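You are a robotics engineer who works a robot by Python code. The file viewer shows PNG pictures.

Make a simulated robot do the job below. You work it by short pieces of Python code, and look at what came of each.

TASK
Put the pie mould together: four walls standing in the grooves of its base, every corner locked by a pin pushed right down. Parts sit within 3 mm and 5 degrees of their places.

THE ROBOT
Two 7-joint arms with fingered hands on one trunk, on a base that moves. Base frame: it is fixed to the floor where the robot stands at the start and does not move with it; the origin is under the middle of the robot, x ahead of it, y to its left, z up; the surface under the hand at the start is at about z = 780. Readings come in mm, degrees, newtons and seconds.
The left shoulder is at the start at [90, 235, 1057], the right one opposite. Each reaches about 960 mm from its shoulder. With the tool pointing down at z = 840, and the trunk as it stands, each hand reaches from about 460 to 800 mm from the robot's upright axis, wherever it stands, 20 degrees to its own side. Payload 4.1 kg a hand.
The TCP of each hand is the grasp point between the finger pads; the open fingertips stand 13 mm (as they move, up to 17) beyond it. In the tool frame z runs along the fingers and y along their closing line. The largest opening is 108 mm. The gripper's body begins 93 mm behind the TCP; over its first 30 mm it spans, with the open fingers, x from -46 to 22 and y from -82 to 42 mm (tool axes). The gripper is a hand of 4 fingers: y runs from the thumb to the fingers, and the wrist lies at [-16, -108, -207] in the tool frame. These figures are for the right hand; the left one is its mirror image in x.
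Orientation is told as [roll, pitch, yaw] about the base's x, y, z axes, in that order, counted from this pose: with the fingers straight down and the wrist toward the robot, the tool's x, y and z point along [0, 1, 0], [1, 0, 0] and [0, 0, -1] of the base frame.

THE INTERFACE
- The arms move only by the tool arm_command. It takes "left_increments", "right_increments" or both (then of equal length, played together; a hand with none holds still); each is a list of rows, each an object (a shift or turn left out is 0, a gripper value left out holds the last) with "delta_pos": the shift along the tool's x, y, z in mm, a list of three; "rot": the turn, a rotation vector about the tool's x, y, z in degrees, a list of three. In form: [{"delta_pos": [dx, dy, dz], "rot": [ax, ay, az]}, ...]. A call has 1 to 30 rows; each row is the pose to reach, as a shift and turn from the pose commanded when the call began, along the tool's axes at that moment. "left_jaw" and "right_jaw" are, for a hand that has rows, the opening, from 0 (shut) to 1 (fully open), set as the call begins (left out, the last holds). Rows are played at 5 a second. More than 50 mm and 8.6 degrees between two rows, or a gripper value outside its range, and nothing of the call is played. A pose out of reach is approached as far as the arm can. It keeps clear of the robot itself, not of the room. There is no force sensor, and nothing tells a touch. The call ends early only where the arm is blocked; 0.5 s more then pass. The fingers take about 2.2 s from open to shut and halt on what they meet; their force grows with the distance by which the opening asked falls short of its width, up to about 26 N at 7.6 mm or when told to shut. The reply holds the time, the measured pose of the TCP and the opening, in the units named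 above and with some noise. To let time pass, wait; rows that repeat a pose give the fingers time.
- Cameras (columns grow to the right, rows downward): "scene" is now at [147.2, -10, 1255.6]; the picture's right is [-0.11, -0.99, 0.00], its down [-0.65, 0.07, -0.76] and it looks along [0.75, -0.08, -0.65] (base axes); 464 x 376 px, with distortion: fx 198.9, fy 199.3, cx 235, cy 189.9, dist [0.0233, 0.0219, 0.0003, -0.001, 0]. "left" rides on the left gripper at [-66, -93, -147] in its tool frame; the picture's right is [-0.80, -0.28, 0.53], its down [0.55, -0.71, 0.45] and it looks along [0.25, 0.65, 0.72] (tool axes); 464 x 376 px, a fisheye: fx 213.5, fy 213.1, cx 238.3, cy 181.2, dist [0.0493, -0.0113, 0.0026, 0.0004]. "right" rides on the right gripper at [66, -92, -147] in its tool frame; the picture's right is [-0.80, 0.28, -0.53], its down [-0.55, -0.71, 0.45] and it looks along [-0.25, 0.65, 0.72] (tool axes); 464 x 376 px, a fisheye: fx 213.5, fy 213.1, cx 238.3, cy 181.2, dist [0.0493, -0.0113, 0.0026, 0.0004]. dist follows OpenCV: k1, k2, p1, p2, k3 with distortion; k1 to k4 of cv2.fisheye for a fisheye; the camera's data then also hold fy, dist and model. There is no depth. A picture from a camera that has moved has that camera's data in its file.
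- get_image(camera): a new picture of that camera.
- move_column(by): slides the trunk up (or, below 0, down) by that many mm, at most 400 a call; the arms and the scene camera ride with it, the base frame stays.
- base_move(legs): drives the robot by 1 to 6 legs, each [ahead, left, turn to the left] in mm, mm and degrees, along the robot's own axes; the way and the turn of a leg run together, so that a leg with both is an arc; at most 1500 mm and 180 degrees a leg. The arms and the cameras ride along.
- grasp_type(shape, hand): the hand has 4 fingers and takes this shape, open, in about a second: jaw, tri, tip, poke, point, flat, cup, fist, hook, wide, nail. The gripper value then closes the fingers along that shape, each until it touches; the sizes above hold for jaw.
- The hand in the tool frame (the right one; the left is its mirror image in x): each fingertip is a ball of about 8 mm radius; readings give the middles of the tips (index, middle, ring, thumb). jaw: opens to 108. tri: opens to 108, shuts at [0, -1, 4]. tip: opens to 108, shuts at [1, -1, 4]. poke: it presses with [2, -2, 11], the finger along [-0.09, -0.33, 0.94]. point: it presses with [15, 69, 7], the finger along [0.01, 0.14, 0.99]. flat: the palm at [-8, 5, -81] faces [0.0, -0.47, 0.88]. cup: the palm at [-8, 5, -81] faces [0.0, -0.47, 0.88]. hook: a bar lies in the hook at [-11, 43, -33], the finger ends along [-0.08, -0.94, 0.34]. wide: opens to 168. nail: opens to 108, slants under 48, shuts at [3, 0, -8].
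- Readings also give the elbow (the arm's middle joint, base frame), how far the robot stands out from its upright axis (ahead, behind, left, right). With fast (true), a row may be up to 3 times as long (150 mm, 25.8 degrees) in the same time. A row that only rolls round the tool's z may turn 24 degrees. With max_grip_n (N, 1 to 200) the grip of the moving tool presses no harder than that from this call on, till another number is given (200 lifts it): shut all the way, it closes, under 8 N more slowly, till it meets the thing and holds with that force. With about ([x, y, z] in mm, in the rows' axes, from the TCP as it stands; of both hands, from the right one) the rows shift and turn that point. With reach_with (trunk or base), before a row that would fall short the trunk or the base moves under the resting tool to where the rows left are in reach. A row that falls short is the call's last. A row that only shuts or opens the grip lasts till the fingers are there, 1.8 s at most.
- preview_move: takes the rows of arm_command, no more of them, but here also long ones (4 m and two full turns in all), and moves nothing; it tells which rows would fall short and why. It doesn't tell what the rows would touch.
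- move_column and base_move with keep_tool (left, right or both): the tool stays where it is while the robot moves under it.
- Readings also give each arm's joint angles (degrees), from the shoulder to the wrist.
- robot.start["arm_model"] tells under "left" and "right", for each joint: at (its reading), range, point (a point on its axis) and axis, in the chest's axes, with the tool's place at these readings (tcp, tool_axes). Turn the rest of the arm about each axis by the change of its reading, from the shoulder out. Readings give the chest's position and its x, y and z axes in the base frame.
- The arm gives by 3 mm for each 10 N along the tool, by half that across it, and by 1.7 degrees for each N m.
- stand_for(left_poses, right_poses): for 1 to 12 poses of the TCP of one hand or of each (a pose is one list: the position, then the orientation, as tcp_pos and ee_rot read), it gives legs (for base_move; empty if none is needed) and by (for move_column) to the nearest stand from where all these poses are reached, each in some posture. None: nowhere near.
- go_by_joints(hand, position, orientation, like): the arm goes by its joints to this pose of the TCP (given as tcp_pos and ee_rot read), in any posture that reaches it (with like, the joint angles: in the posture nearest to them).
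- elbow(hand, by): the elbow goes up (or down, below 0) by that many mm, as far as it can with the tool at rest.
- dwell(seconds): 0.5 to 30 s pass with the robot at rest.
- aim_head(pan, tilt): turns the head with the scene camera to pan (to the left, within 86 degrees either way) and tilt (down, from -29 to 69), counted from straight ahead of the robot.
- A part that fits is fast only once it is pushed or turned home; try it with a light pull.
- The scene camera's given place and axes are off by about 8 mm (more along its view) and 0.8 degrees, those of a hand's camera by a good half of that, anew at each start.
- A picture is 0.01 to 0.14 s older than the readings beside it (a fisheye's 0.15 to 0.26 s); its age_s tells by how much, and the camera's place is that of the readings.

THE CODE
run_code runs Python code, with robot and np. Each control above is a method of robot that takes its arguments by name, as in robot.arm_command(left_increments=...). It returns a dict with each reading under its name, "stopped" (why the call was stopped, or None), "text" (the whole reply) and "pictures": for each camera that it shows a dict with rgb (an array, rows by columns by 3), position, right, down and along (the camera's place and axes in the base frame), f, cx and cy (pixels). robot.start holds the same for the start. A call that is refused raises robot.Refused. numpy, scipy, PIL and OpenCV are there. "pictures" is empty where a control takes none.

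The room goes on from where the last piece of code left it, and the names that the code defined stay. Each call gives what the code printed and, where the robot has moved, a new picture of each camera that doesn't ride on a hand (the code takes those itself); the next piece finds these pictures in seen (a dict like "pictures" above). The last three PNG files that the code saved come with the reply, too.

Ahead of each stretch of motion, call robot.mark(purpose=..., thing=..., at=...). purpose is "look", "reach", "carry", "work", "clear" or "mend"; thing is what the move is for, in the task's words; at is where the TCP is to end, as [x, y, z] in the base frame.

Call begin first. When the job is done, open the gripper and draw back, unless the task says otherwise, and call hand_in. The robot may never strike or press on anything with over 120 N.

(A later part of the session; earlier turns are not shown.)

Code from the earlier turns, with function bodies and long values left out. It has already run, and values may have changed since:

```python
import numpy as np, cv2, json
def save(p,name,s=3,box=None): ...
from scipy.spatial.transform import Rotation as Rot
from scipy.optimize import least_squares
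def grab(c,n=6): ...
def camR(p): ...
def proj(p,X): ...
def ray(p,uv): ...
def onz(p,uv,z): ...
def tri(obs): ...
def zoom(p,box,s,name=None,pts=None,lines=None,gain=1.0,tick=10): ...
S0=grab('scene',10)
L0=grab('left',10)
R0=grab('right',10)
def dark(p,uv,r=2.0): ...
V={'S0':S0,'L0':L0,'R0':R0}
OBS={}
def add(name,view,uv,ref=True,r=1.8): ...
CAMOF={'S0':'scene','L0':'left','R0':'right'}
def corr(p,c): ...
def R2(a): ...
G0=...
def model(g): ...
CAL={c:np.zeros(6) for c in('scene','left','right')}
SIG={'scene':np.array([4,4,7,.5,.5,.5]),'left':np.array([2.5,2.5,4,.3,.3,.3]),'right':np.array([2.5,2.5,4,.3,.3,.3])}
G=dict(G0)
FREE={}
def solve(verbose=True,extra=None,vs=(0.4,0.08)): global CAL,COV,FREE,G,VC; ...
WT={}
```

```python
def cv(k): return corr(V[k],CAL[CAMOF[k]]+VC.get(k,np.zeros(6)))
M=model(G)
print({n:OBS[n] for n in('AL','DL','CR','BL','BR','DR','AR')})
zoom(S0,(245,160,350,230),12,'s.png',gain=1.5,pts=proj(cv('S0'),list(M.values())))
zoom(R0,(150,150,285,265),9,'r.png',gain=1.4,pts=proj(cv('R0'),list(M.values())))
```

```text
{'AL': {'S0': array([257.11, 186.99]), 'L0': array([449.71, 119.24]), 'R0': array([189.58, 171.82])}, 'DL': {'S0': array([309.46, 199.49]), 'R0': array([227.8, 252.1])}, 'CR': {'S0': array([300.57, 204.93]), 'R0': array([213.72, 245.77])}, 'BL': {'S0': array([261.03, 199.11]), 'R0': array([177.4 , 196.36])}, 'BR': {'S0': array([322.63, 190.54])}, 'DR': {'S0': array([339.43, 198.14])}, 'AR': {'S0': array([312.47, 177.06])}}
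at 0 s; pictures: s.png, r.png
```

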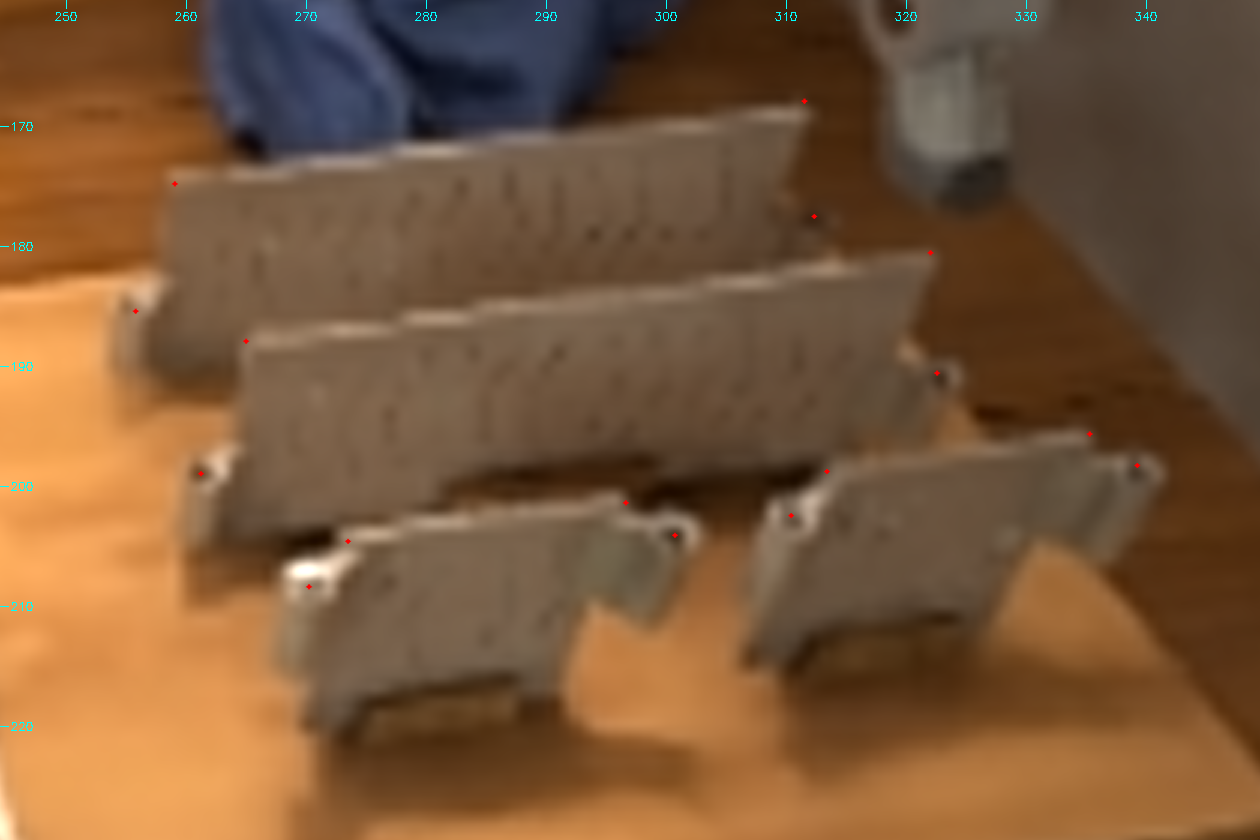

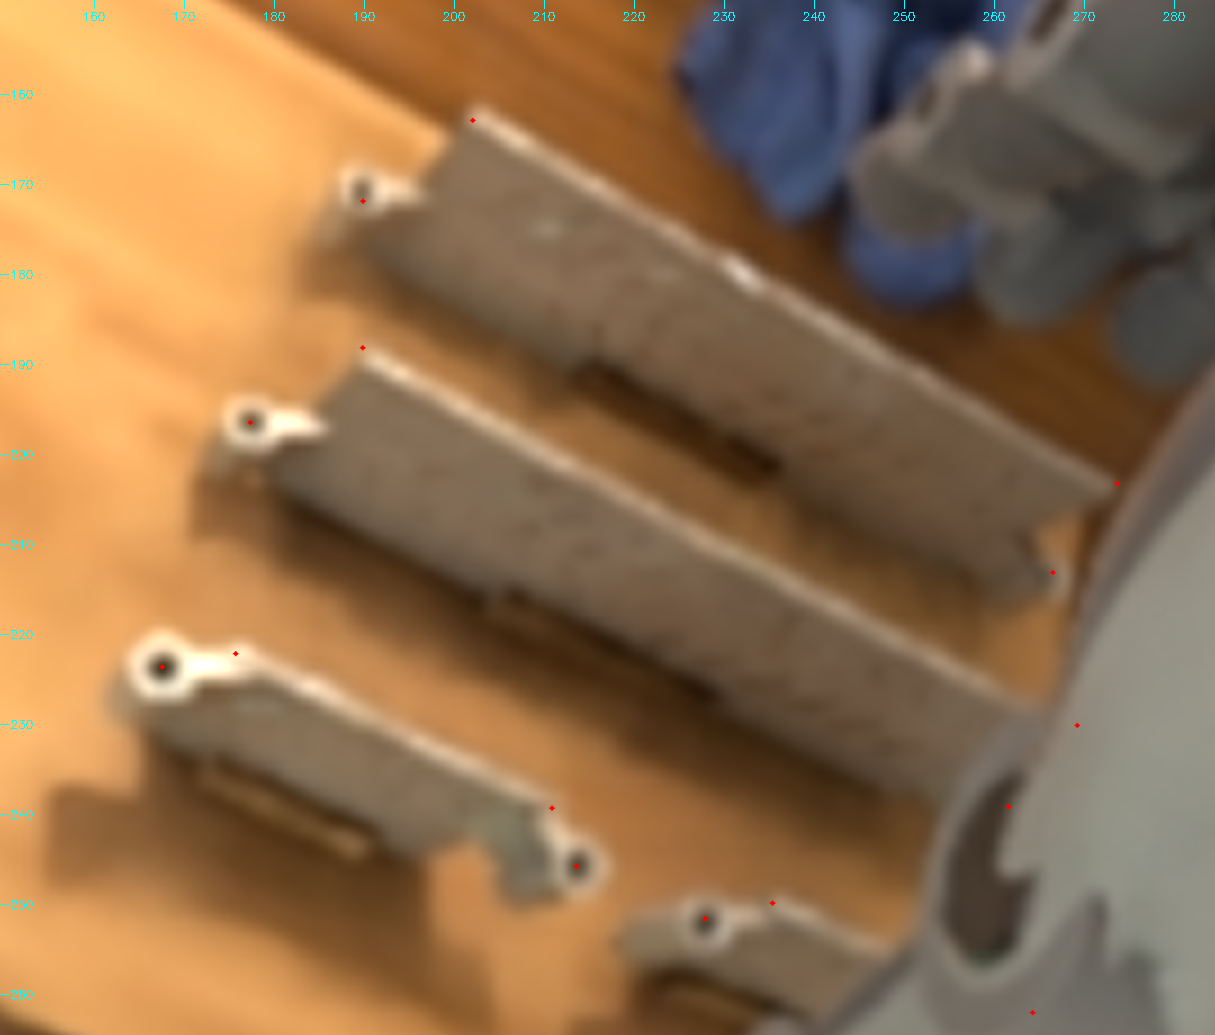

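```python
def dark(p,uv,r=1.3,sg=0.9):
    g=np.log(p['fl'].mean(2)+20); u,v=uv
    s=8;x0=int(round(u))-12;y0=int(round(v))-12
    Mx=np.array([[s,0,-x0*s],[0,s,-y0*s]],float)
    o=cv2.warpAffine(g,Mx,(24*s+1,24*s+1),flags=cv2.INTER_CUBIC,borderMode=cv2.BORDER_REPLICATE)
    d=cv2.GaussianBlur(o,(0,0),sg*s)-cv2.GaussianBlur(o,(0,0),sg*s*1.4)
    yy,xx=np.mgrid[:24*s+1,:24*s+1];xx=xx/s+x0;yy=yy/s+y0
    k=np.argmin(np.where(np.hypot(xx-u,yy-v)<r,d,1e9))
    return np.array([xx.flat[k],yy.flat[k]])
def add(name,view,uv,ref=True,r=1.3,sg=.9):
    uv=dark(V[view],uv,r,sg) if ref else np.array(uv,float)
    OBS.setdefault(name,{})[view]=uv
for n,s,l,r in [('sFL',(167.7,215),(353.5,266.7),(59.5,130.6)),('sFR',(236.2,206),(451,179.4),(140.8,180)),('sNL',(165.5,240.5),(386.7,317.2),(30.7,162)),('sNR',(242.4,228.4),None,(118.9,217.3)),
  ('AL',(255.5,185),(449.7,119.1),(189.9,170.8)),('AR',(312.6,178),None,None),('BL',(261.3,198.8),None,(177.5,196.4)),('BR',(322.8,190.8),None,None),
  ('CL',None,None,(167.6,223.6)),('CR',(300.6,204),None,(213.7,245.6)),('DL',(310.6,202.4),None,(227.9,252)),('DR',(339.2,198.6),None,None)]:
    for vw,uv in(('S0',s),('L0',l),('R0',r)):
        if uv: add(n,vw,uv,r=.9,sg=.7)
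solve()
AM=robot.start['arm_model']
RB=np.array([[0,1,0],[1,0,0],[0,0,-1.]]).T
def Rof(rpy): return Rot.from_euler('xyz',rpy,degrees=True).as_matrix()@RB
def rpyof(R): return Rot.from_matrix(R@RB.T).as_euler('xyz',degrees=True)
def fk(h,q,full=False):
    m=AM[h];R=np.eye(3);t=np.zeros(3);pts=[];axs=[]
    for a,p,q0,qi in zip(m['axis'],m['point'],m['at'],q):
        a=np.array(a);a=a/np.linalg.norm(a);p=np.array(p)
        pts.append(R@p+t);axs.append(R@a)
        Ri=Rot.from_rotvec(a*np.radians(qi-q0)).as_matrix()
        t=t+R@(p-Ri@p);R=R@Ri
    P=R@np.array(m['tcp'])+t;T=R@np.array(m['tool_axes']).T
    return (P,T,np.array(pts),np.array(axs)) if full else (P,T)
def ik(h,P,R,q0,chest=(3.6,0,1042.6),it=60,marg=3):
    q=np.array(q0,float);rg=np.array(AM[h]['range']);P=np.array(P)-chest
    lo=rg[:,0]+marg;hi=rg[:,1]-marg;mid=rg.mean(1);hw=(rg[:,1]-rg[:,0])/2
    for i in range(it):
        p,T,pts,ax=fk(h,q,True)
        e=np.r_[(P-p)/200,Rot.from_matrix(R@T.T).as_rotvec()]
        J=np.r_[np.cross(ax,p-pts).T/200,ax.T]
        Ji=J.T@np.linalg.inv(J@J.T+1e-3*np.eye(6))
        u=(q-mid)/hw
        dq=Ji@e+(np.eye(7)-Ji@J)@(-0.15*u**7)
        dq*=min(1,.2/max(abs(dq).max(),1e-9))
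        q=np.clip(q+np.degrees(dq),lo,hi)
    p,T,pts,ax=fk(h,q,True)
    return q,np.linalg.norm(P-p),np.degrees(np.linalg.norm(Rot.from_matrix(R@T.T).as_rotvec())),pts[3]+chest
st=robot.start
for h,way in [('right',[(483,-191,1054,0),(610,-246,860,5),(610,-246,960,5),(590,-100,960,95),(575,38,960,185),(575,38,860,185)]),
              ('left',[(622,202,1011,0),(610,-246,860,5),(610,-246,960,5),(590,-100,960,-85),(575,38,960,-175),(575,38,860,-175)])]:
  for up in(0,100,200,300):
    q=st[h+'_joint angles'];print(h,up)
    for a,b in zip(way[:-1],way[1:]):
        for s in np.linspace(0,1,7)[1:]:
            w=np.array(a)*(1-s)+np.array(b)*s
            q,ep,er,el=ik(h,w[:3],Rof([0,0,w[3]]),q,(3.6,0,1042.6+up),it=15)
        print('  ',b,q.round(0),round(ep,1),round(er,1),el.round(0))
```

```text
cost 22.361269019359874
bx 536.1(3.9), by 33.3(2.0), byaw 5.2(0.2), sa 103.3(1.5), sb 44.3(0.7), zs 815.9(7.2), zp 803.5(7.4), pa 114.4(1.7), pb 54.8(0.9), hx 642.5(5.1), hy 176.7(3.4), hyaw 4.8(0.3), hd 49.6(0.8), zh 833.3(7.1), e 6.1(0.7), ztop 875.0(6.4), zkl 838.0(6.9), zks 867.2(6.5), Ax 676.2(5.5), Ay -240.8(4.0), Ayaw 5.4(0.4), Bx 606.2(4.7), By -246.8(4.0), Byaw 4.6(0.4), Cx 531.2(3.9), Cy -195.4(3.3), Cyaw 5.1(0.4), Dx 541.4(4.1), Dy -313.6(4.8), Dyaw 4.9(0.7), ll 92.7(1.5), ls 34.0(0.8)
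scene [ 1.48 -6.88  2.43  0.08  0.28 -0.42] [2.42 3.47 3.96 0.28 0.22 0.19]
left [ 0.38  0.76  7.69 -0.17 -0.15  0.2 ] [2.26 2.04 4.71 0.25 0.25 0.2 ]
right [-0.33  1.26 -6.35 -0.01 -0.17  0.1 ] [2.1  2.16 3.7  0.22 0.21 0.19]
p1 [635.  249.3 892.6]; p2 [641.2 200.9 894.6]; p3 [641.5 152.7 895.5]; p4 [647.7  99.2 895.1]; 
L0 [ 0.01  0.02  0.06 -0.01 -0.01  0.01] {}
R0 [-0.01  0.03 -0.05 -0.   -0.01  0.01] {'BtL': [-0.1, -0.7], 'pNL': [-0.8, -0.3]}
S0 [ 0.01 -0.05  0.01  0.    0.01 -0.01] {'AtR': [-0.7, -0.2], 'CtL': [0.8, 0.3]}
right 0
   (610, -246, 860, 5) [  79.   75.  -73.  109. -111.   61. -126.] 0.0 0.0 [ 315. -540. 1119.]
   (610, -246, 960, 5) [  94.   79.  -79.  106.  -99.   65. -132.] 0.0 0.0 [ 300. -533. 1180.]
   (590, -100, 960, 95) [  68.   39.  -30.   77.  -83.   96. -169.] 40.8 57.8 [ 434. -392.  989.]
   (575, 38, 960, 185) [ 110.  -13.  -42.    5.  -75.  112. -169.] 286.8 140.1 [ 383.   10. 1134.]
   (575, 38, 860, 185) [  96.  -16.  -77.    5.  -64.  112. -169.] 216.6 153.3 [ 391.    6. 1036.]
right 100
   (610, -246, 860, 5) [  69.   71.  -74.  109. -124.   57. -120.] 0.0 0.0 [ 327. -537. 1163.]
   (610, -246, 960, 5) [  85.   76.  -82.  109. -110.   58. -124.] 0.0 0.0 [ 315. -535. 1241.]
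   (590, -100, 960, 95) [  61.   41.  -38.   79.  -82.   86. -169.] 44.7 63.9 [ 413. -412. 1049.]
   (575, 38, 960, 185) [ 100.  -14.  -48.    5.  -86.  112. -169.] 235.9 149.9 [ 397.    0. 1178.]
   (575, 38, 860, 185) [  91.  -17.  -59.    5.  -87.  107. -169.] 221.3 154.9 [ 390.    3. 1115.]
right 200
   (610, -246, 860, 5) [  60.   65.  -75.  104. -135.   52. -116.] 0.0 0.0 [ 335. -526. 1203.]
   (610, -246, 960, 5) [  75.   71.  -83.  108. -123.   53. -117.] 0.0 0.0 [ 334. -530. 1289.]
   (590, -100, 960, 95) [  56.   41.  -46.   75.  -82.   76. -169.] 49.9 72.0 [ 397. -417. 1115.]
   (575, 38, 960, 185) [  93.  -18.  -53.    5.  -89.  108. -169.] 242.7 152.8 [ 389.    8. 1229.]
   (575, 38, 860, 185) [  89.  -20.  -58.    5.  -86.  102. -169.] 281.5 152.8 [ 380.   12. 1202.]
right 300
   (610, -246, 860, 5) [  51.   57.  -76.   94. -145.   46. -114.] 0.0 0.0 [ 336. -506. 1237.]
   (610, -246, 960, 5) [  64.   65.  -81.  104. -135.   50. -113.] 0.0 0.0 [ 343. -521. 1320.]
   (590, -100, 960, 95) [  51.   37.  -50.   66.  -82.   70. -169.] 56.8 82.8 [ 386. -401. 1175.]
   (575, 38, 960, 185) [  90.  -20.  -59.    5.  -85.  104. -169.] 284.3 152.6 [ 380.   14. 1305.]
   (575, 38, 860, 185) [  84.  -20.  -76.    5.  -77.   99. -169.] 272.5 156.6 [ 377.    4. 1263.]
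left 0
   (610, -246, 860, 5) [105.   5. -91.  82.  67. -80. 109.] 0.0 0.0 [ 444.   94. 1130.]
   (610, -246, 960, 5) [117.   8. -90.  81.  80. -79. 104.] 0.0 0.0 [ 420.   92. 1211.]
   (590, -100, 960, -85) [ 96.  38. -71. 100. 105. -56.  -4.] 0.0 0.0 [ 456.  322. 1147.]
   (575, 38, 960, -175) [ 100.   34.  -73.   75.  139. -108. -104.] 0.0 0.0 [ 459.  289. 1162.]
   (575, 38, 860, -175) [  94.   32.  -79.   79.  134. -100. -108.] 0.0 0.0 [ 467.  291. 1117.]
left 100
   (610, -246, 860, 5) [ 92.  -0. -91.  78.  54. -81. 109.] 0.0 0.0 [ 448.   93. 1133.]
   (610, -246, 960, 5) [105.   5. -90.  82.  67. -81. 109.] 0.0 0.0 [ 444.   94. 1229.]
   (590, -100, 960, -85) [ 92.  37. -82. 102.  98. -44.  -3.] 0.0 0.0 [ 461.  322. 1215.]
   (575, 38, 960, -175) [  91.   32.  -74.   79.  131. -102. -106.] 0.0 0.0 [ 468.  295. 1200.]
   (575, 38, 860, -175) [  85.   29.  -81.   78.  126.  -95. -111.] 0.0 0.0 [ 471.  286. 1153.]
left 200
   (610, -246, 860, 5) [ 76.  -6. -89.  67.  38. -80. 104.] 0.0 0.0 [ 421.   87. 1129.]
   (610, -246, 960, 5) [ 90.  -0. -89.  78.  52. -83. 108.] 0.0 0.0 [ 447.   94. 1224.]
   (590, -100, 960, -85) [ 88.  33. -92. 100.  91. -34.  -2.] 0.0 0.0 [ 467.  309. 1274.]
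   (575, 38, 960, -175) [  83.   29.  -77.   78.  123.  -97. -109.] 0.0 0.0 [ 470.  290. 1238.]
   (575, 38, 860, -175) [  77.   23.  -83.   71.  118.  -91. -116.] 0.0 0.0 [ 466.  268. 1186.]
left 300
   (610, -246, 860, 5) [ 62. -14. -87.  48.  25. -71.  98.] 0.0 0.0 [ 365.   61. 1152.]
   (610, -246, 960, 5) [ 75.  -6. -88.  67.  37. -81. 103.] 0.0 0.0 [ 419.   87. 1224.]
   (590, -100, 960, -85) [ 83.  28. -99.  94.  86. -26.  -2.] 0.0 0.0 [ 469.  288. 1323.]
   (575, 38, 960, -175) [  75.   23.  -79.   71.  115.  -94. -115.] 0.0 0.0 [ 463.  271. 1275.]
   (575, 38, 860, -175) [  69.   15.  -83.   56.  110.  -90. -124.] 0.0 0.0 [ 448.  230. 1218.]
at 0 s; pictures: none, as the robot has not moved
```

```python
def Ry(a): return Rot.from_euler('y',a,degrees=True).as_matrix()
rng=np.random.default_rng(0)
def search(h,P,R,up=0,n=10):
    rg=np.array(AM[h]['range']);out={}
    for i in range(n):
        q0=np.array([80,50,-60,100,0,0,0.])+rng.normal(size=7)*[20,20,25,15,0,0,0]
        q0[4:]=rng.uniform(rg[4:,0],rg[4:,1])*.9
        q,ep,er,el=ik(h,P,R,q0,(3.6,0,1042.6+up),it=40)
        if ep<1 and er<.5:
            m=np.minimum(q-rg[:,0],rg[:,1]-q).min();key=(int(np.sign(q[5])),int(np.sign(q[4])),int(q[6]//120))
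            if key not in out or m>out[key][0]: out[key]=(round(m),q.round(0).tolist(),el.round(0).tolist())
    return out
for h,P,yaw in[('right',(545,-63,860),95),('right',(527,130,860),-85),('right',(531,-195,860),-175),('left',(531,-195,860),-175),('left',(545,-63,860),-85)]:
    for tilt in(-25,0,25):
        print(h,P,yaw,tilt,list(search(h,P,Rof([0,0,yaw])@Ry(tilt),50,8).values()))
```

```text
right (545, -63, 860) 95 -25 [(23, [106.0, 57.0, -124.0, 113.0, -61.0, 5.0, 123.0], [392.0, -428.0, 1253.0]), (17, [103.0, 60.0, -124.0, 127.0, 17.0, -12.0, 41.0], [386.0, -447.0, 1237.0]), (7, [128.0, 40.0, -140.0, 129.0, 145.0, 19.0, -62.0], [384.0, -290.0, 1361.0]), (11, [48.0, 50.0, -48.0, 133.0, 62.0, -65.0, -20.0], [348.0, -477.0, 956.0]), (16, [107.0, 57.0, -131.0, 119.0, -20.0, -4.0, 81.0], [390.0, -427.0, 1259.0])]
right (545, -63, 860) 95 0 [(47, [88.0, 56.0, -99.0, 97.0, -47.0, 41.0, 118.0], [408.0, -444.0, 1164.0]), (29, [105.0, 54.0, -108.0, 115.0, 131.0, -28.0, -43.0], [406.0, -406.0, 1252.0]), (4, [126.0, 32.0, -143.0, 99.0, -149.0, -33.0, -110.0], [402.0, -248.0, 1345.0]), (10, [113.0, 49.0, -137.0, 107.0, 6.0, 25.0, 75.0], [408.0, -375.0, 1281.0])]
right (545, -63, 860) 95 25 [(40, [71.0, 46.0, -62.0, 95.0, 123.0, -75.0, -29.0], [426.0, -415.0, 1062.0]), (4, [118.0, 26.0, -143.0, 79.0, -156.0, -62.0, -88.0], [437.0, -224.0, 1286.0])]
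right (527, 130, 860) -85 -25 [(7, [113.0, -8.0, -110.0, 52.0, 134.0, -108.0, 146.0], [400.0, -12.0, 1180.0])]
right (527, 130, 860) -85 0 [(18, [114.0, -1.0, -111.0, 59.0, -65.0, 97.0, -26.0], [418.0, -52.0, 1210.0]), (5, [129.0, -6.0, -118.0, 79.0, 134.0, -81.0, 167.0], [359.0, 1.0, 1270.0])]
right (527, 130, 860) -85 25 [(18, [118.0, 1.0, -105.0, 98.0, 99.0, -92.0, -154.0], [409.0, -52.0, 1238.0])]
right (531, -195, 860) -175 -25 [(27, [90.0, 58.0, -109.0, 82.0, -36.0, 88.0, 11.0], [400.0, -453.0, 1172.0]), (15, [70.0, 58.0, -63.0, 98.0, 131.0, -100.0, -135.0], [386.0, -479.0, 1089.0])]
right (531, -195, 860) -175 0 [(22, [95.0, 50.0, -109.0, 81.0, -49.0, 93.0, 32.0], [429.0, -399.0, 1189.0]), (20, [91.0, 52.0, -90.0, 100.0, 130.0, -95.0, -123.0], [424.0, -412.0, 1180.0])]
right (531, -195, 860) -175 25 [(15, [100.0, 39.0, -103.0, 97.0, 129.0, -100.0, -109.0], [453.0, -326.0, 1206.0]), (19, [106.0, 35.0, -128.0, 78.0, -46.0, 94.0, 43.0], [453.0, -294.0, 1230.0])]
left (531, -195, 860) -175 -25 []
left (531, -195, 860) -175 0 [(18, [100.0, -4.0, -113.0, 30.0, -22.0, 97.0, 48.0], [434.0, 58.0, 1116.0]), (14, [93.0, -2.0, -68.0, 50.0, 121.0, -101.0, -102.0], [442.0, 76.0, 1099.0])]
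left (531, -195, 860) -175 25 [(37, [96.0, 14.0, -104.0, 58.0, -21.0, 72.0, 36.0], [470.0, 170.0, 1133.0]), (28, [78.0, 10.0, -56.0, 75.0, 113.0, -87.0, -106.0], [463.0, 185.0, 1030.0])]
left (545, -63, 860) -85 -25 [(30, [59.0, 23.0, -41.0, 95.0, 94.0, -85.0, -5.0], [429.0, 308.0, 941.0]), (32, [97.0, 35.0, -115.0, 81.0, -11.0, 46.0, 119.0], [463.0, 307.0, 1177.0])]
left (545, -63, 860) -85 0 [(31, [58.0, 28.0, -48.0, 113.0, 72.0, -77.0, -2.0], [421.0, 338.0, 942.0]), (30, [78.0, 41.0, -75.0, 114.0, 82.0, -50.0, 5.0], [448.0, 374.0, 1086.0]), (10, [129.0, 20.0, -137.0, 94.0, -140.0, -23.0, -98.0], [397.0, 157.0, 1341.0]), (19, [111.0, 37.0, -128.0, 102.0, -4.0, 13.0, 103.0], [440.0, 295.0, 1266.0])]
left (545, -63, 860) -85 25 [(5, [141.0, 7.0, -142.0, 122.0, 155.0, 33.0, -34.0], [337.0, 67.0, 1369.0]), (19, [51.0, 25.0, -53.0, 125.0, 40.0, -81.0, -4.0], [395.0, 333.0, 894.0]), (22, [111.0, 38.0, -125.0, 121.0, 9.0, -25.0, 75.0], [438.0, 302.0, 1265.0])]
at 0 s; pictures: none, as the robot has not moved
```

```python
rs=[robot.get_image(camera='right') for i in range(12)]
print(rs[0].keys())
for k in('right_tcp_pos','right_ee_rot','left_tcp_pos','left_ee_rot','right_width'):
    if k in rs[0]: a=np.array([r[k] for r in rs]);print(k,a.mean(0),a.std(0))
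a=np.array([r['pictures']['right']['position'] for r in rs]);print(a.mean(0),a.std(0))
a=np.array([r['pictures']['right']['along'] for r in rs]);print(a.mean(0)*1000,a.std(0)*1000)
way=[(606,-247,950,5),(606,-247,860,5),(606,-247,950,5),(498,30,950,5),(498,30,860,5),(498,30,930,5),(676,-241,930,5),(676,-241,860,5),(676,-241,950,5),(620,-100,950,95),(574,37,950,185),(574,37,860,185),(574,37,920,185),(531,-195,920,185),(531,-195,860,185),(531,-195,960,185),(527,130,960,95),(527,130,860,95),(527,130,920,95),(541,-314,920,5),(541,-314,860,5),(541,-314,960,5),(545,-63,960,95),(545,-63,860,95)]
for up in(0,100):
    q=[90,75,-75,107,80,-65,50];print(up)
    q,ep,er,el=ik('right',way[0][:3],Rof([0,0,5]),q,(3.6,0,1042.6+up));print(q)
    for a,b in zip(way[:-1],way[1:]):
        for s in np.linspace(0,1,5)[1:]:
            w=np.array(a)*(1-s)+np.array(b)*s
            q,ep,er,el=ik('right',w[:3],Rof([0,0,w[3]]),q,(3.6,0,1042.6+up),it=10)
        print('  ',b,q.round(0),round(ep,1),round(er,1),el.round(0))
```

```text
dict_keys(['stopped', 'text', 'taken', 'pictures'])
[ 391.  -124.9 1198.5] [0. 0. 0.]
[ 649.6 -247.5 -718.9] [0. 0. 0.]
0
[ 85.88  79.95 -76.32 129.79  66.76 -68.04  71.36]
   (606, -247, 860, 5) [ 75.  77. -79. 130.  52. -64.  77.] 0.0 0.0 [ 303. -551. 1104.]
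   (606, -247, 950, 5) [ 84.  80. -74. 130.  67. -69.  71.] 0.0 0.0 [ 294. -548. 1148.]
   (498, 30, 950, 5) [105.  43. -82. 135.  68. -87. 113.] 0.0 0.0 [ 435. -333. 1204.]
   (498, 30, 860, 5) [100.  39. -94. 136.  54. -83. 120.] 0.0 0.0 [ 453. -319. 1162.]
   (498, 30, 930, 5) [109.  43. -90. 136.  66. -81. 116.] 0.0 0.0 [ 430. -326. 1223.]
   (676, -241, 930, 5) [ 94.  73. -91. 117.  67. -59.  69.] 0.0 0.0 [ 332. -512. 1171.]
   (676, -241, 860, 5) [ 83.  71. -88. 117.  56. -57.  73.] 0.0 0.0 [ 342. -518. 1121.]
   (676, -241, 950, 5) [ 90.  73. -82. 116.  69. -64.  66.] 0.0 0.0 [ 333. -516. 1158.]
   (620, -100, 950, 95) [ 86.  57. -63.  98. 121. -69. -36.] 0.0 0.0 [ 405. -448. 1119.]
   (574, 37, 950, 185) [ 102.   21.  -74.   65.  136. -112. -112.] 0.0 0.0 [ 463. -202. 1156.]
   (574, 37, 860, 185) [  98.   20.  -81.   68.  134. -104. -116.] 0.0 0.0 [ 470. -203. 1119.]
   (574, 37, 920, 185) [ 103.   21.  -79.   66.  138. -108. -115.] 0.0 0.0 [ 464. -201. 1154.]
   (531, -195, 920, 185) [ 101.   55.  -87.   98.  139. -103. -122.] 0.0 0.0 [ 406. -413. 1191.]
   (531, -195, 860, 185) [  96.   53.  -90.  100.  135.  -98. -123.] 0.0 0.0 [ 416. -413. 1162.]
   (531, -195, 960, 185) [ 106.   55.  -90.   96.  143. -106. -123.] 0.0 0.0 [ 397. -406. 1220.]
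   (527, 130, 960, 95) [108.  38. -84. 105. 119. -44. -12.] 0.0 0.0 [ 439. -296. 1218.]
   (527, 130, 860, 95) [ 96.  35. -85. 108. 102. -41.  -6.] 0.0 0.0 [ 462. -301. 1136.]
   (527, 130, 920, 95) [ 96.  36. -75. 107. 105. -50.  -6.] 0.0 0.0 [ 460. -307. 1143.]
   (541, -314, 920, 5) [ 85.  95. -84. 140.  63. -59.  70.] 0.0 0.0 [ 200. -587. 1165.]
   (541, -314, 860, 5) [ 74.  93. -84. 140.  50. -56.  75.] 0.0 0.0 [ 212. -591. 1135.]
   (541, -314, 960, 5) [ 84.  96. -75. 139.  71. -63.  66.] 0.0 0.0 [ 196. -587. 1169.]
   (545, -63, 960, 95) [ 87.  60. -64. 114. 118. -62. -23.] 0.0 0.0 [ 392. -461. 1136.]
   (545, -63, 860, 95) [ 76.  57. -65. 117. 106. -57. -23.] 0.0 0.0 [ 397. -466. 1069.]
100
[ 73.4   76.55 -79.24 130.18  50.4  -63.9   77.22]
   (606, -247, 860, 5) [ 62.  72. -81. 126.  37. -61.  81.] 0.0 0.0 [ 311. -549. 1136.]
   (606, -247, 950, 5) [ 71.  76. -76. 130.  51. -65.  76.] 0.0 0.0 [ 304. -552. 1187.]
   (498, 30, 950, 5) [ 90.  37. -86. 136.  51. -92. 115.] 0.0 0.0 [ 462. -328. 1198.]
   (498, 30, 860, 5) [ 85.  34. -98. 132.  39. -87. 119.] 0.0 0.0 [ 466. -318. 1151.]
   (498, 30, 930, 5) [ 94.  37. -94. 135.  49. -87. 119.] 0.0 0.0 [ 461. -321. 1217.]
   (676, -241, 930, 5) [ 82.  70. -92. 116.  52. -55.  76.] 0.0 0.0 [ 347. -516. 1213.]
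   (676, -241, 860, 5) [ 71.  66. -88. 113.  43. -54.  78.] 0.0 0.0 [ 352. -516. 1154.]
   (676, -241, 950, 5) [ 78.  70. -82. 117.  55. -60.  72.] 0.0 0.0 [ 343. -521. 1197.]
   (620, -100, 950, 95) [ 80.  55. -70. 101. 116. -60. -40.] 0.0 0.0 [ 407. -452. 1181.]
   (574, 37, 950, 185) [  93.   19.  -75.   68.  128. -106. -113.] 0.0 0.0 [ 474. -208. 1192.]
   (574, 37, 860, 185) [  89.   16.  -83.   66.  126.  -99. -119.] 0.0 0.0 [ 473. -196. 1154.]
   (574, 37, 920, 185) [  94.   19.  -81.   68.  130. -102. -117.] 0.0 0.0 [ 473. -202. 1192.]
   (531, -195, 920, 185) [  91.   52.  -87.  100.  130.  -97. -122.] 0.0 0.0 [ 422. -416. 1228.]
   (531, -195, 860, 185) [  86.   50.  -90.   99.  125.  -93. -124.] 0.0 0.0 [ 430. -411. 1194.]
   (531, -195, 960, 185) [  95.   53.  -88.  100.  134.  -99. -122.] 0.0 0.0 [ 417. -415. 1256.]
   (527, 130, 960, 95) [102.  35. -91. 108. 108. -35.  -9.] 0.0 0.0 [ 456. -289. 1271.]
   (527, 130, 860, 95) [ 90.  31. -93. 106.  91. -33.  -4.] 0.0 0.0 [ 471. -289. 1184.]
   (527, 130, 920, 95) [ 91.  33. -84. 108.  95. -41.  -4.] 0.0 0.0 [ 468. -302. 1197.]
   (541, -314, 920, 5) [ 66.  90. -83. 138.  42. -55.  78.] 0.0 0.0 [ 220. -592. 1211.]
   (541, -314, 860, 5) [ 57.  86. -83. 135.  31. -53.  82.] 0.0 0.0 [ 231. -592. 1171.]
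   (541, -314, 960, 5) [ 68.  92. -77. 140.  51. -58.  74.] 0.0 0.0 [ 211. -593. 1223.]
   (545, -63, 960, 95) [ 82.  59. -73. 117. 110. -53. -25.] 0.0 0.0 [ 396. -464. 1198.]
   (545, -63, 860, 95) [ 72.  54. -75. 116.  98. -48. -26.] 0.0 0.0 [ 399. -461. 1130.]
at 0 s; pictures: none, as the robot has not moved
```

```python
zoom(S0,(280,0,464,376),3,'s.png',gain=1.5,tick=20)
zoom(R0,(150,220,464,376),4,'r.png',gain=1.3,tick=20)
s0=cv('S0');r0=cv('R0')
for uv in[(330,316),(400,300),(460,284),(305,258),(312,280)]: print(uv,onz(s0,uv,0))
for uv in[(387,238),(0,315),(290,145)]: print('table',uv,onz(s0,uv,780))
print('table r',onz(r0,(276,321),780))
```

```text
(330, 316) [ 495.5  -591.27    0.  ]
(400, 300) [  544.51 -1032.51     0.  ]
(460, 284) [  611.78 -1448.74     0.  ]
(305, 258) [ 844.89 -586.97    0.  ]
(312, 280) [ 693.96 -573.53    0.  ]
table (387, 238) [ 457.27 -487.38  780.  ]
table (0, 315) [369.38 436.28 780.  ]
table (290, 145) [1026.73 -387.85  780.  ]
table r [ 461.87 -489.46  780.  ]
at 0 s; pictures: s.png, r.png
```

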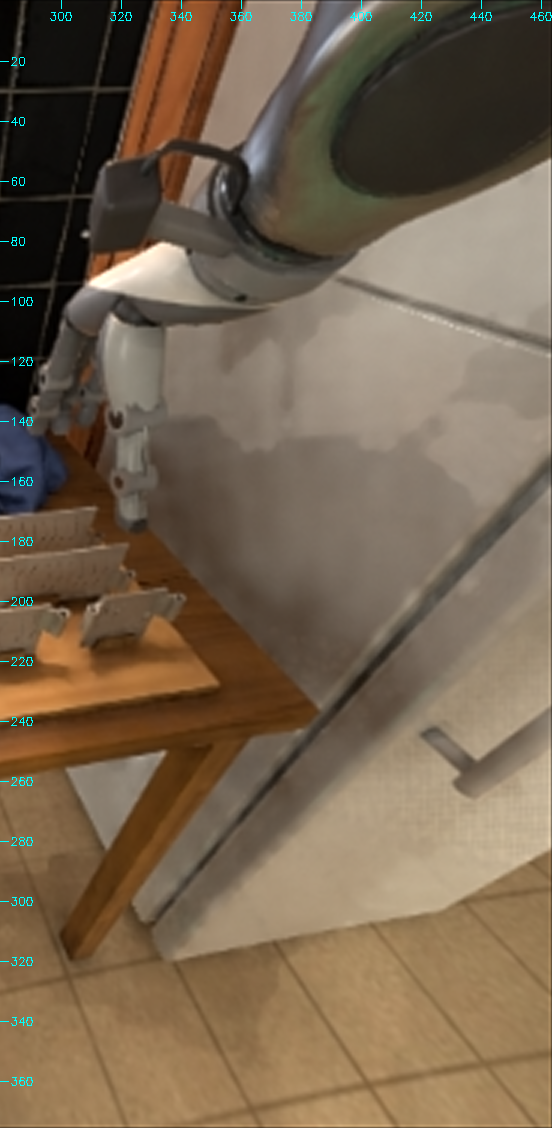

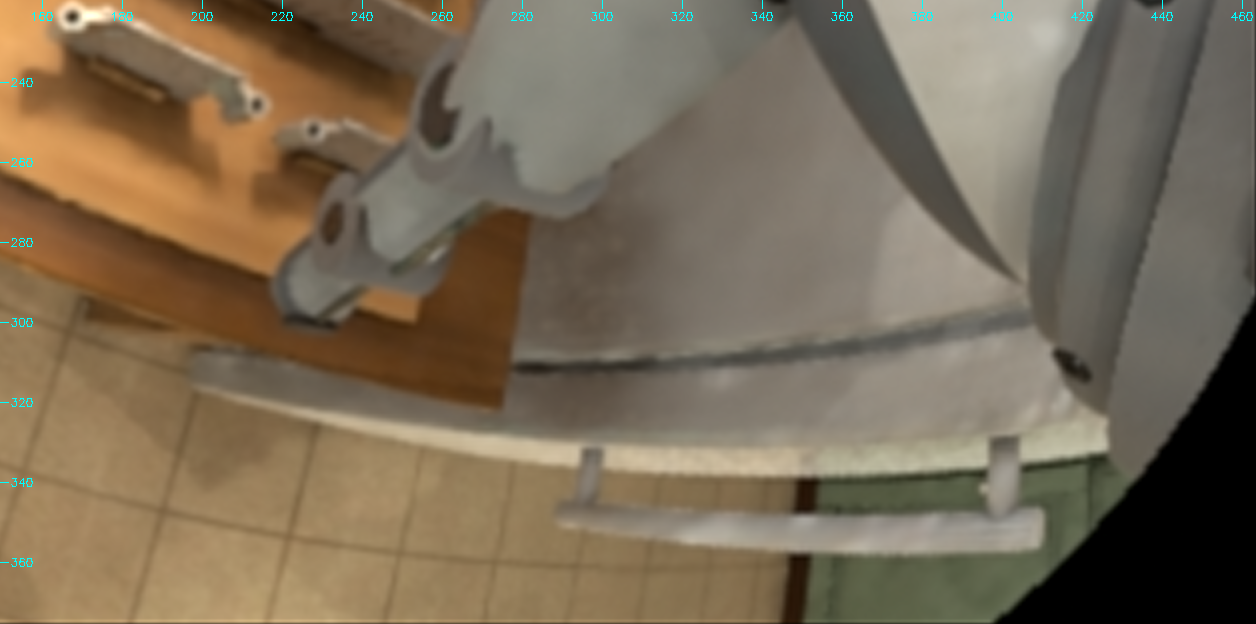

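```python
print('handle lower post base',tri([(s0,(422,244.5)),(r0,(297.5,332))]))
print('handle lower end',tri([(s0,(435,262.5)),(r0,(289,348))]))
print('door bottom corner',tri([(s0,(337,320)),(r0,(197,317))]))
print('door gap bottom',tri([(s0,(331,307)),(r0,(198,306.5))]))
H=tri([(s0,(435,262.5)),(r0,(289,348))])[0]
v=ray(r0,(410,352));t=(H[1]-r0['position'][1])/v[1];print('handle top',r0['position']+t*v)
for uv in[(320,331),(380,331),(420,326)]:
    v=ray(r0,uv);t=(-560-r0['position'][1])/v[1];print('corner',r0['position']+t*v)
```

```text
handle lower post base (array([ 457.79, -620.45,  732.71]), [array([ 0.2, -0. ]), array([-0.2, -0.1])])
handle lower end (array([ 406.46, -615.03,  721.85]), [array([-0.9,  0.1]), array([0.6, 0.2])])
door bottom corner (array([ 449.51, -569.29,  100.58]), [array([-0.5, -0.1]), array([0.3, 0.3])])
door gap bottom (array([ 496.7 , -543.1 ,  141.21]), [array([-1.7, -0.4]), array([1.1, 1. ])])
handle top [ 407.42 -615.03 1055.83]
corner [ 453.68 -560.    861.23]
corner [ 449.17 -560.   1010.4 ]
corner [ 449.22 -560.   1089.76]
at 0 s; pictures: none, as the robot has not moved
```

```python
LAST={}
def show(r,h='right'):
    LAST.update(r)
    print('t',r['time_s'],'stopped',r['stopped'],'|',h,r[h+'_tcp_pos'],r[h+'_ee_rot'],'w',r[h+'_width'],'tips',r[h+'_fingertips'],'q',r[h+'_joint angles'],'elb',r[h+'_elbow'],'chest',r['chest position'])
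q0=np.array(st['right_joint angles']);q1=np.array([85.9,80,-76.3,129.8,66.8,-68,71.4])
for s in np.linspace(0,1,7): print((fk('right',q0+(q1-q0)*s)[0]+[3.6,0,1042.6]).round())
robot.mark(purpose='reach',thing='long wall',at=[606,-247,858])
r=robot.grasp_type(shape='tri',hand='right');show(r)
try:
    r=robot.go_by_joints(hand='right',position=[606,-247,950],orientation=[0,0,5],like=q1.tolist());show(r);print(r['text'])
except robot.Refused as e: print('refused',e)
```

```text
[ 478. -190. 1057.]
[ 390.  -65. 1082.]
[ 357.    4. 1191.]
[ 446.    5. 1279.]
[ 585.  -53. 1246.]
[ 656. -146. 1106.]
[ 606. -247.  950.]
t 0.9 stopped None | right [483.6, -191.4, 1054.0] [0.0, 0.1, 0.0] w 105.0 tips [[11.0, 60.6, 3.7], [-9.3, 62.7, 4.2], [-27.7, -7.2, -58.3], [-7.3, -61.5, 2.2]] q [82.0, 68.9, -34.6, 122.0, -97.8, 105.4, -113.5] elb [344.2, -513.6, 1136.5] chest [3.5, -0.2, 1042.6]
t 6.1 stopped None | right [605.9, -247.8, 950.3] [0.1, -0.1, 5.0] w 105.0 tips [[11.0, 60.6, 3.7], [-9.3, 62.7, 4.2], [-26.9, -8.4, -59.1], [-7.3, -61.5, 2.2]] q [84.6, 80.4, -74.2, 130.7, 66.6, -69.0, 71.5] elb [290.3, -551.9, 1150.9] chest [3.6, -0.4, 1042.9]
time_s: 6.1
left_tcp_pos: [622.1, 201.8, 1011.1]
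left_ee_rot: [0.0, 0.1, -0.1]
left_width: 107.5
left_shape: jaw
left_fingertips: [[-8.9, 60.8, 3.6], [9.3, 62.1, 4.1], [28.4, 62.5, -0.6], [6.2, -60.7, 1.6]]
left_joint angles: [70.4, 59.6, -39.7, 124.1, 65.2, -101.2, 69.3]
left_elbow: [379.5, 488.7, 1054.9]
right_tcp_pos: [605.9, -247.8, 950.3]
right_ee_rot: [0.1, -0.1, 5.0]
right_width: 105.0
right_shape: tri
right_fingertips: [[11.0, 60.6, 3.7], [-9.3, 62.7, 4.2], [-26.9, -8.4, -59.1], [-7.3, -61.5, 2.2]]
right_joint angles: [84.6, 80.4, -74.2, 130.7, 66.6, -69.0, 71.5]
right_elbow: [290.3, -551.9, 1150.9]
trunk travel left (down, up): [-550.0, 390.0]
robot x, y, heading: [-1.1, 2.4, -0.2]
stands out: [704.0, 289.0, 568.0, 623.0]
chest position: [3.6, -0.4, 1042.9]
chest axes: [[1.0, 0.0, -0.004], [0.0, 1.0, 0.0003], [0.004, -0.0003, 1.0]]
head pan, tilt: [-6.1, 40.5]
at 6 s; pictures: scene
```

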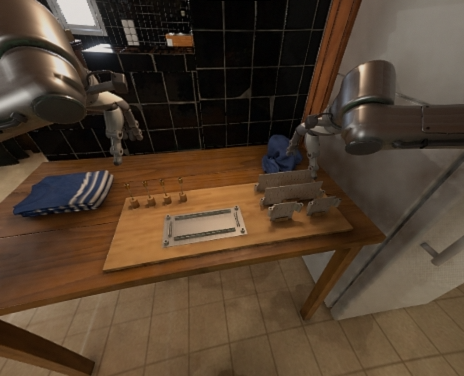

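```python
def newview(name,cam,n=6):
    V[name]=grab(cam,n);CAMOF[name]=cam;V[name]['read']=dict(LAST);return V[name]
R1=newview('R1','right');print({k:R1[k] for k in('position','right','down','along')})
M=model(G)
zoom(R1,(0,0,464,376),2.5,'a.png',gain=1.2,tick=40)
zoom(R1,(120,190,300,376),6,'r.png',gain=1.3,pts=proj(cv('R1'),list(M.values())))
zoom(R1,(0,90,150,330),5,'l.png',gain=1.2,pts=proj(cv('R1'),list(M.values())))
```

```text
{'position': array([ 507.9, -190.3, 1097.2]), 'right': array([ 0.35, -0.77,  0.53]), 'down': array([-0.66, -0.61, -0.45]), 'along': array([ 0.67, -0.19, -0.72])}
at 6 s; pictures: a.png, r.png, l.png
```

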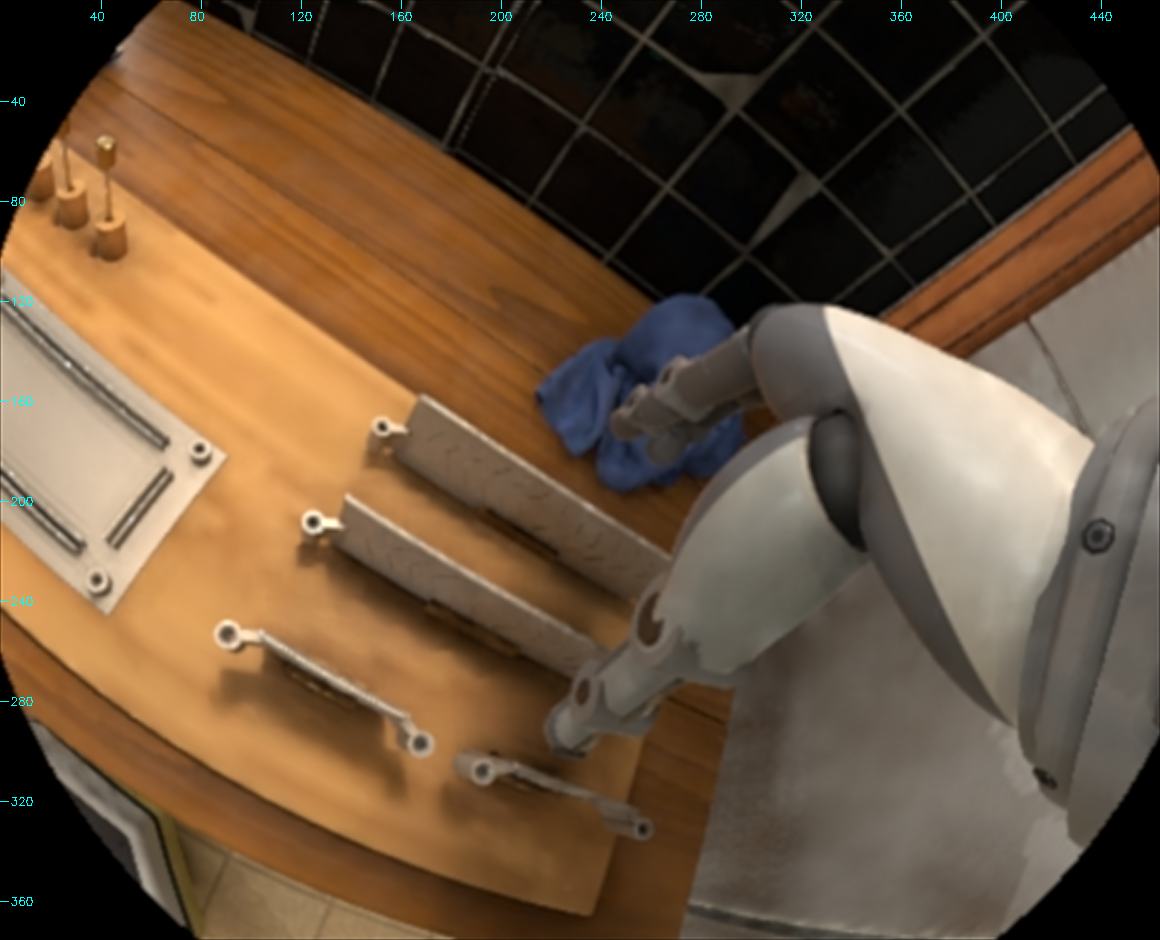

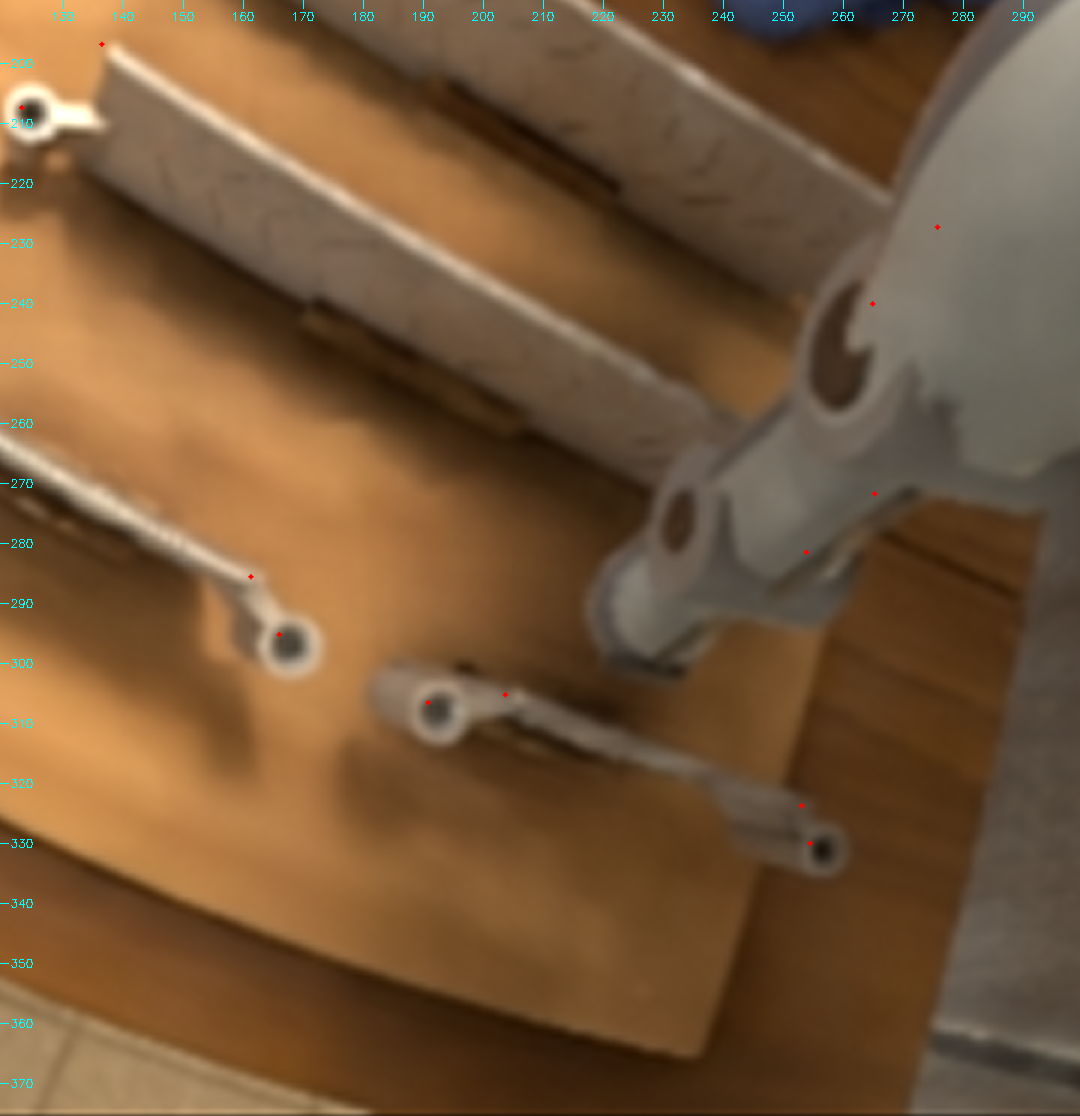

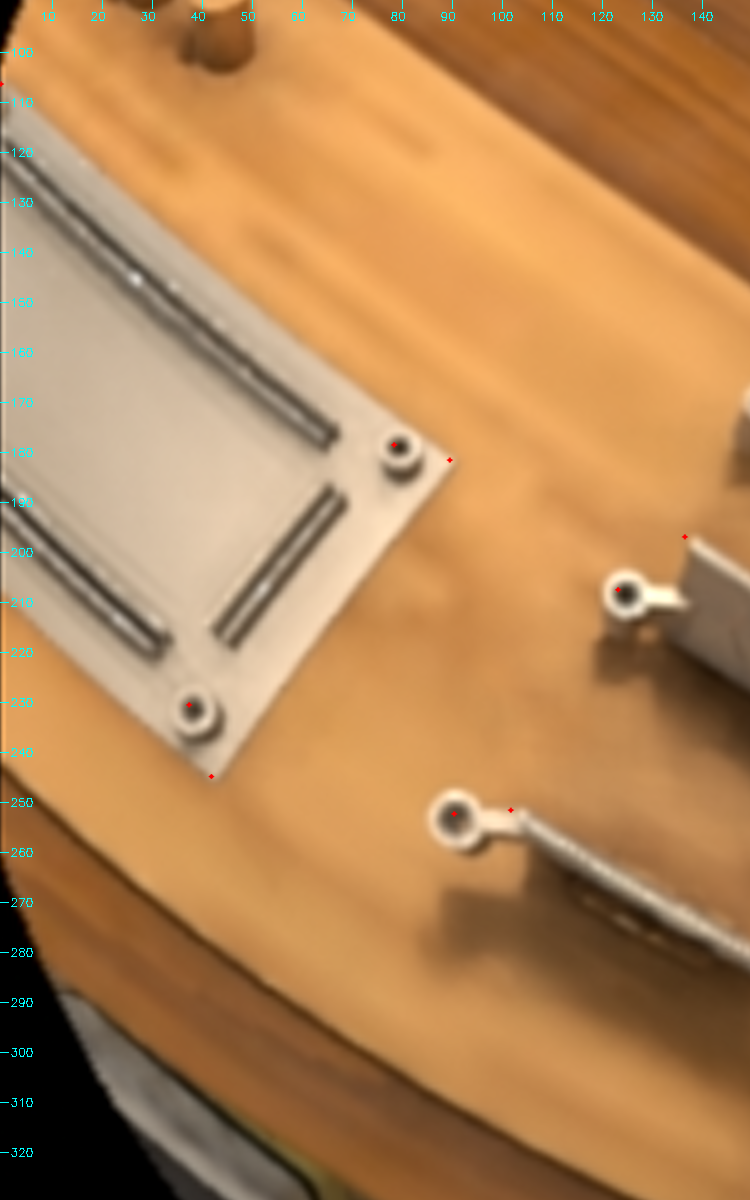

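```python
for n,uv in dict(sFR=(79.4,179),sNR=(38.4,231.2),BL=(124.8,208.3),CL=(90.6,253.4),CR=(167.7,296.8),DL=(192.5,307.9),DR=(256.7,331.1),AL=(152.7,170.3)).items(): add(n,'R1',uv,sg=1.2)
add('h4','R1',(43.2,88),0)
zoom(R1,(135,145,200,215),12,'a.png',gain=1.2)
zoom(R1,(10,40,70,115),12,'l.png',gain=1.3)
for n,uv in dict(BtL=(137.7,197.4),CtL=(103.3,252.2),CtR=(162.2,286.3),pFR=(90.6,181.6),pNR=(43,245.7)).items(): add(n,'R1',uv,0)
solve()
print({n:o['R1'] for n,o in OBS.items() if 'R1' in o})
```

```text
cost 32.37773959704563
bx 537.6(2.8), by 32.5(1.9), byaw 5.1(0.2), sa 103.2(0.5), sb 44.4(0.3), zs 816.0(3.6), zp 803.8(3.7), pa 114.4(0.7), pb 54.9(0.5), hx 644.4(3.1), hy 175.9(2.1), hyaw 4.7(0.3), hd 49.7(0.3), zh 832.9(3.6), e 6.5(0.4), ztop 875.4(3.5), zkl 838.4(3.6), zks 869.3(3.4), Ax 677.5(3.2), Ay -241.9(2.3), Ayaw 5.2(0.4), Bx 607.4(3.1), By -247.8(2.3), Byaw 4.6(0.4), Cx 531.6(2.9), Cy -195.6(2.1), Cyaw 4.7(0.3), Dx 541.4(3.0), Dy -313.5(2.5), Dyaw 4.7(0.3), ll 93.0(0.7), ls 33.6(0.4)
scene [ 1.06 -8.42  3.13  0.04  0.4  -0.43] [2.4  3.2  3.53 0.27 0.2  0.18]
left [ 0.55 -0.48  8.14 -0.07 -0.15  0.2 ] [1.95 1.96 3.58 0.23 0.24 0.19]
right [-1.19  1.42 -5.96  0.08 -0.    0.25] [2.   2.05 3.5  0.17 0.18 0.18]
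p1 [636.9 248.6 892.2]; p2 [643.  200.1 894.4]; p3 [643.2 151.8 895.4]; p4 [649.2  98.2 895.2]; 
L0 [ 0.01 -0.01  0.06 -0.01 -0.01  0.01] {'AtL': [-0.6, -0.1]}
R0 [ 0.26  0.12 -0.14 -0.03  0.05 -0.04] {'BtL': [-0.0, -0.9], 'pNL': [-1.0, -0.3]}
R1 [-0.3  -0.08  0.09  0.03 -0.05  0.06] {}
S0 [ 0.01 -0.06  0.01  0.    0.01 -0.01] {'AtR': [-0.6, -0.2], 'CtL': [0.7, 0.4], 'DtL': [-0.2, 0.6]}
{'sFR': array([ 79.25, 178.88]), 'sNR': array([ 38.25, 231.38]), 'h4': array([43.2, 88. ]), 'AL': array([152.38, 170.25]), 'BL': array([124.62, 208.25]), 'CL': array([ 90.38, 252.62]), 'CR': array([167.75, 296.88]), 'DL': array([192.38, 307.75]), 'DR': array([256.62, 331.12]), 'BtL': array([137.7, 197.4]), 'CtL': array([103.3, 252.2]), 'CtR': array([162.2, 286.3]), 'pNR': array([ 43. , 245.7]), 'pFR': array([ 90.6, 181.6])}
at 6 s; pictures: a.png, l.png
```

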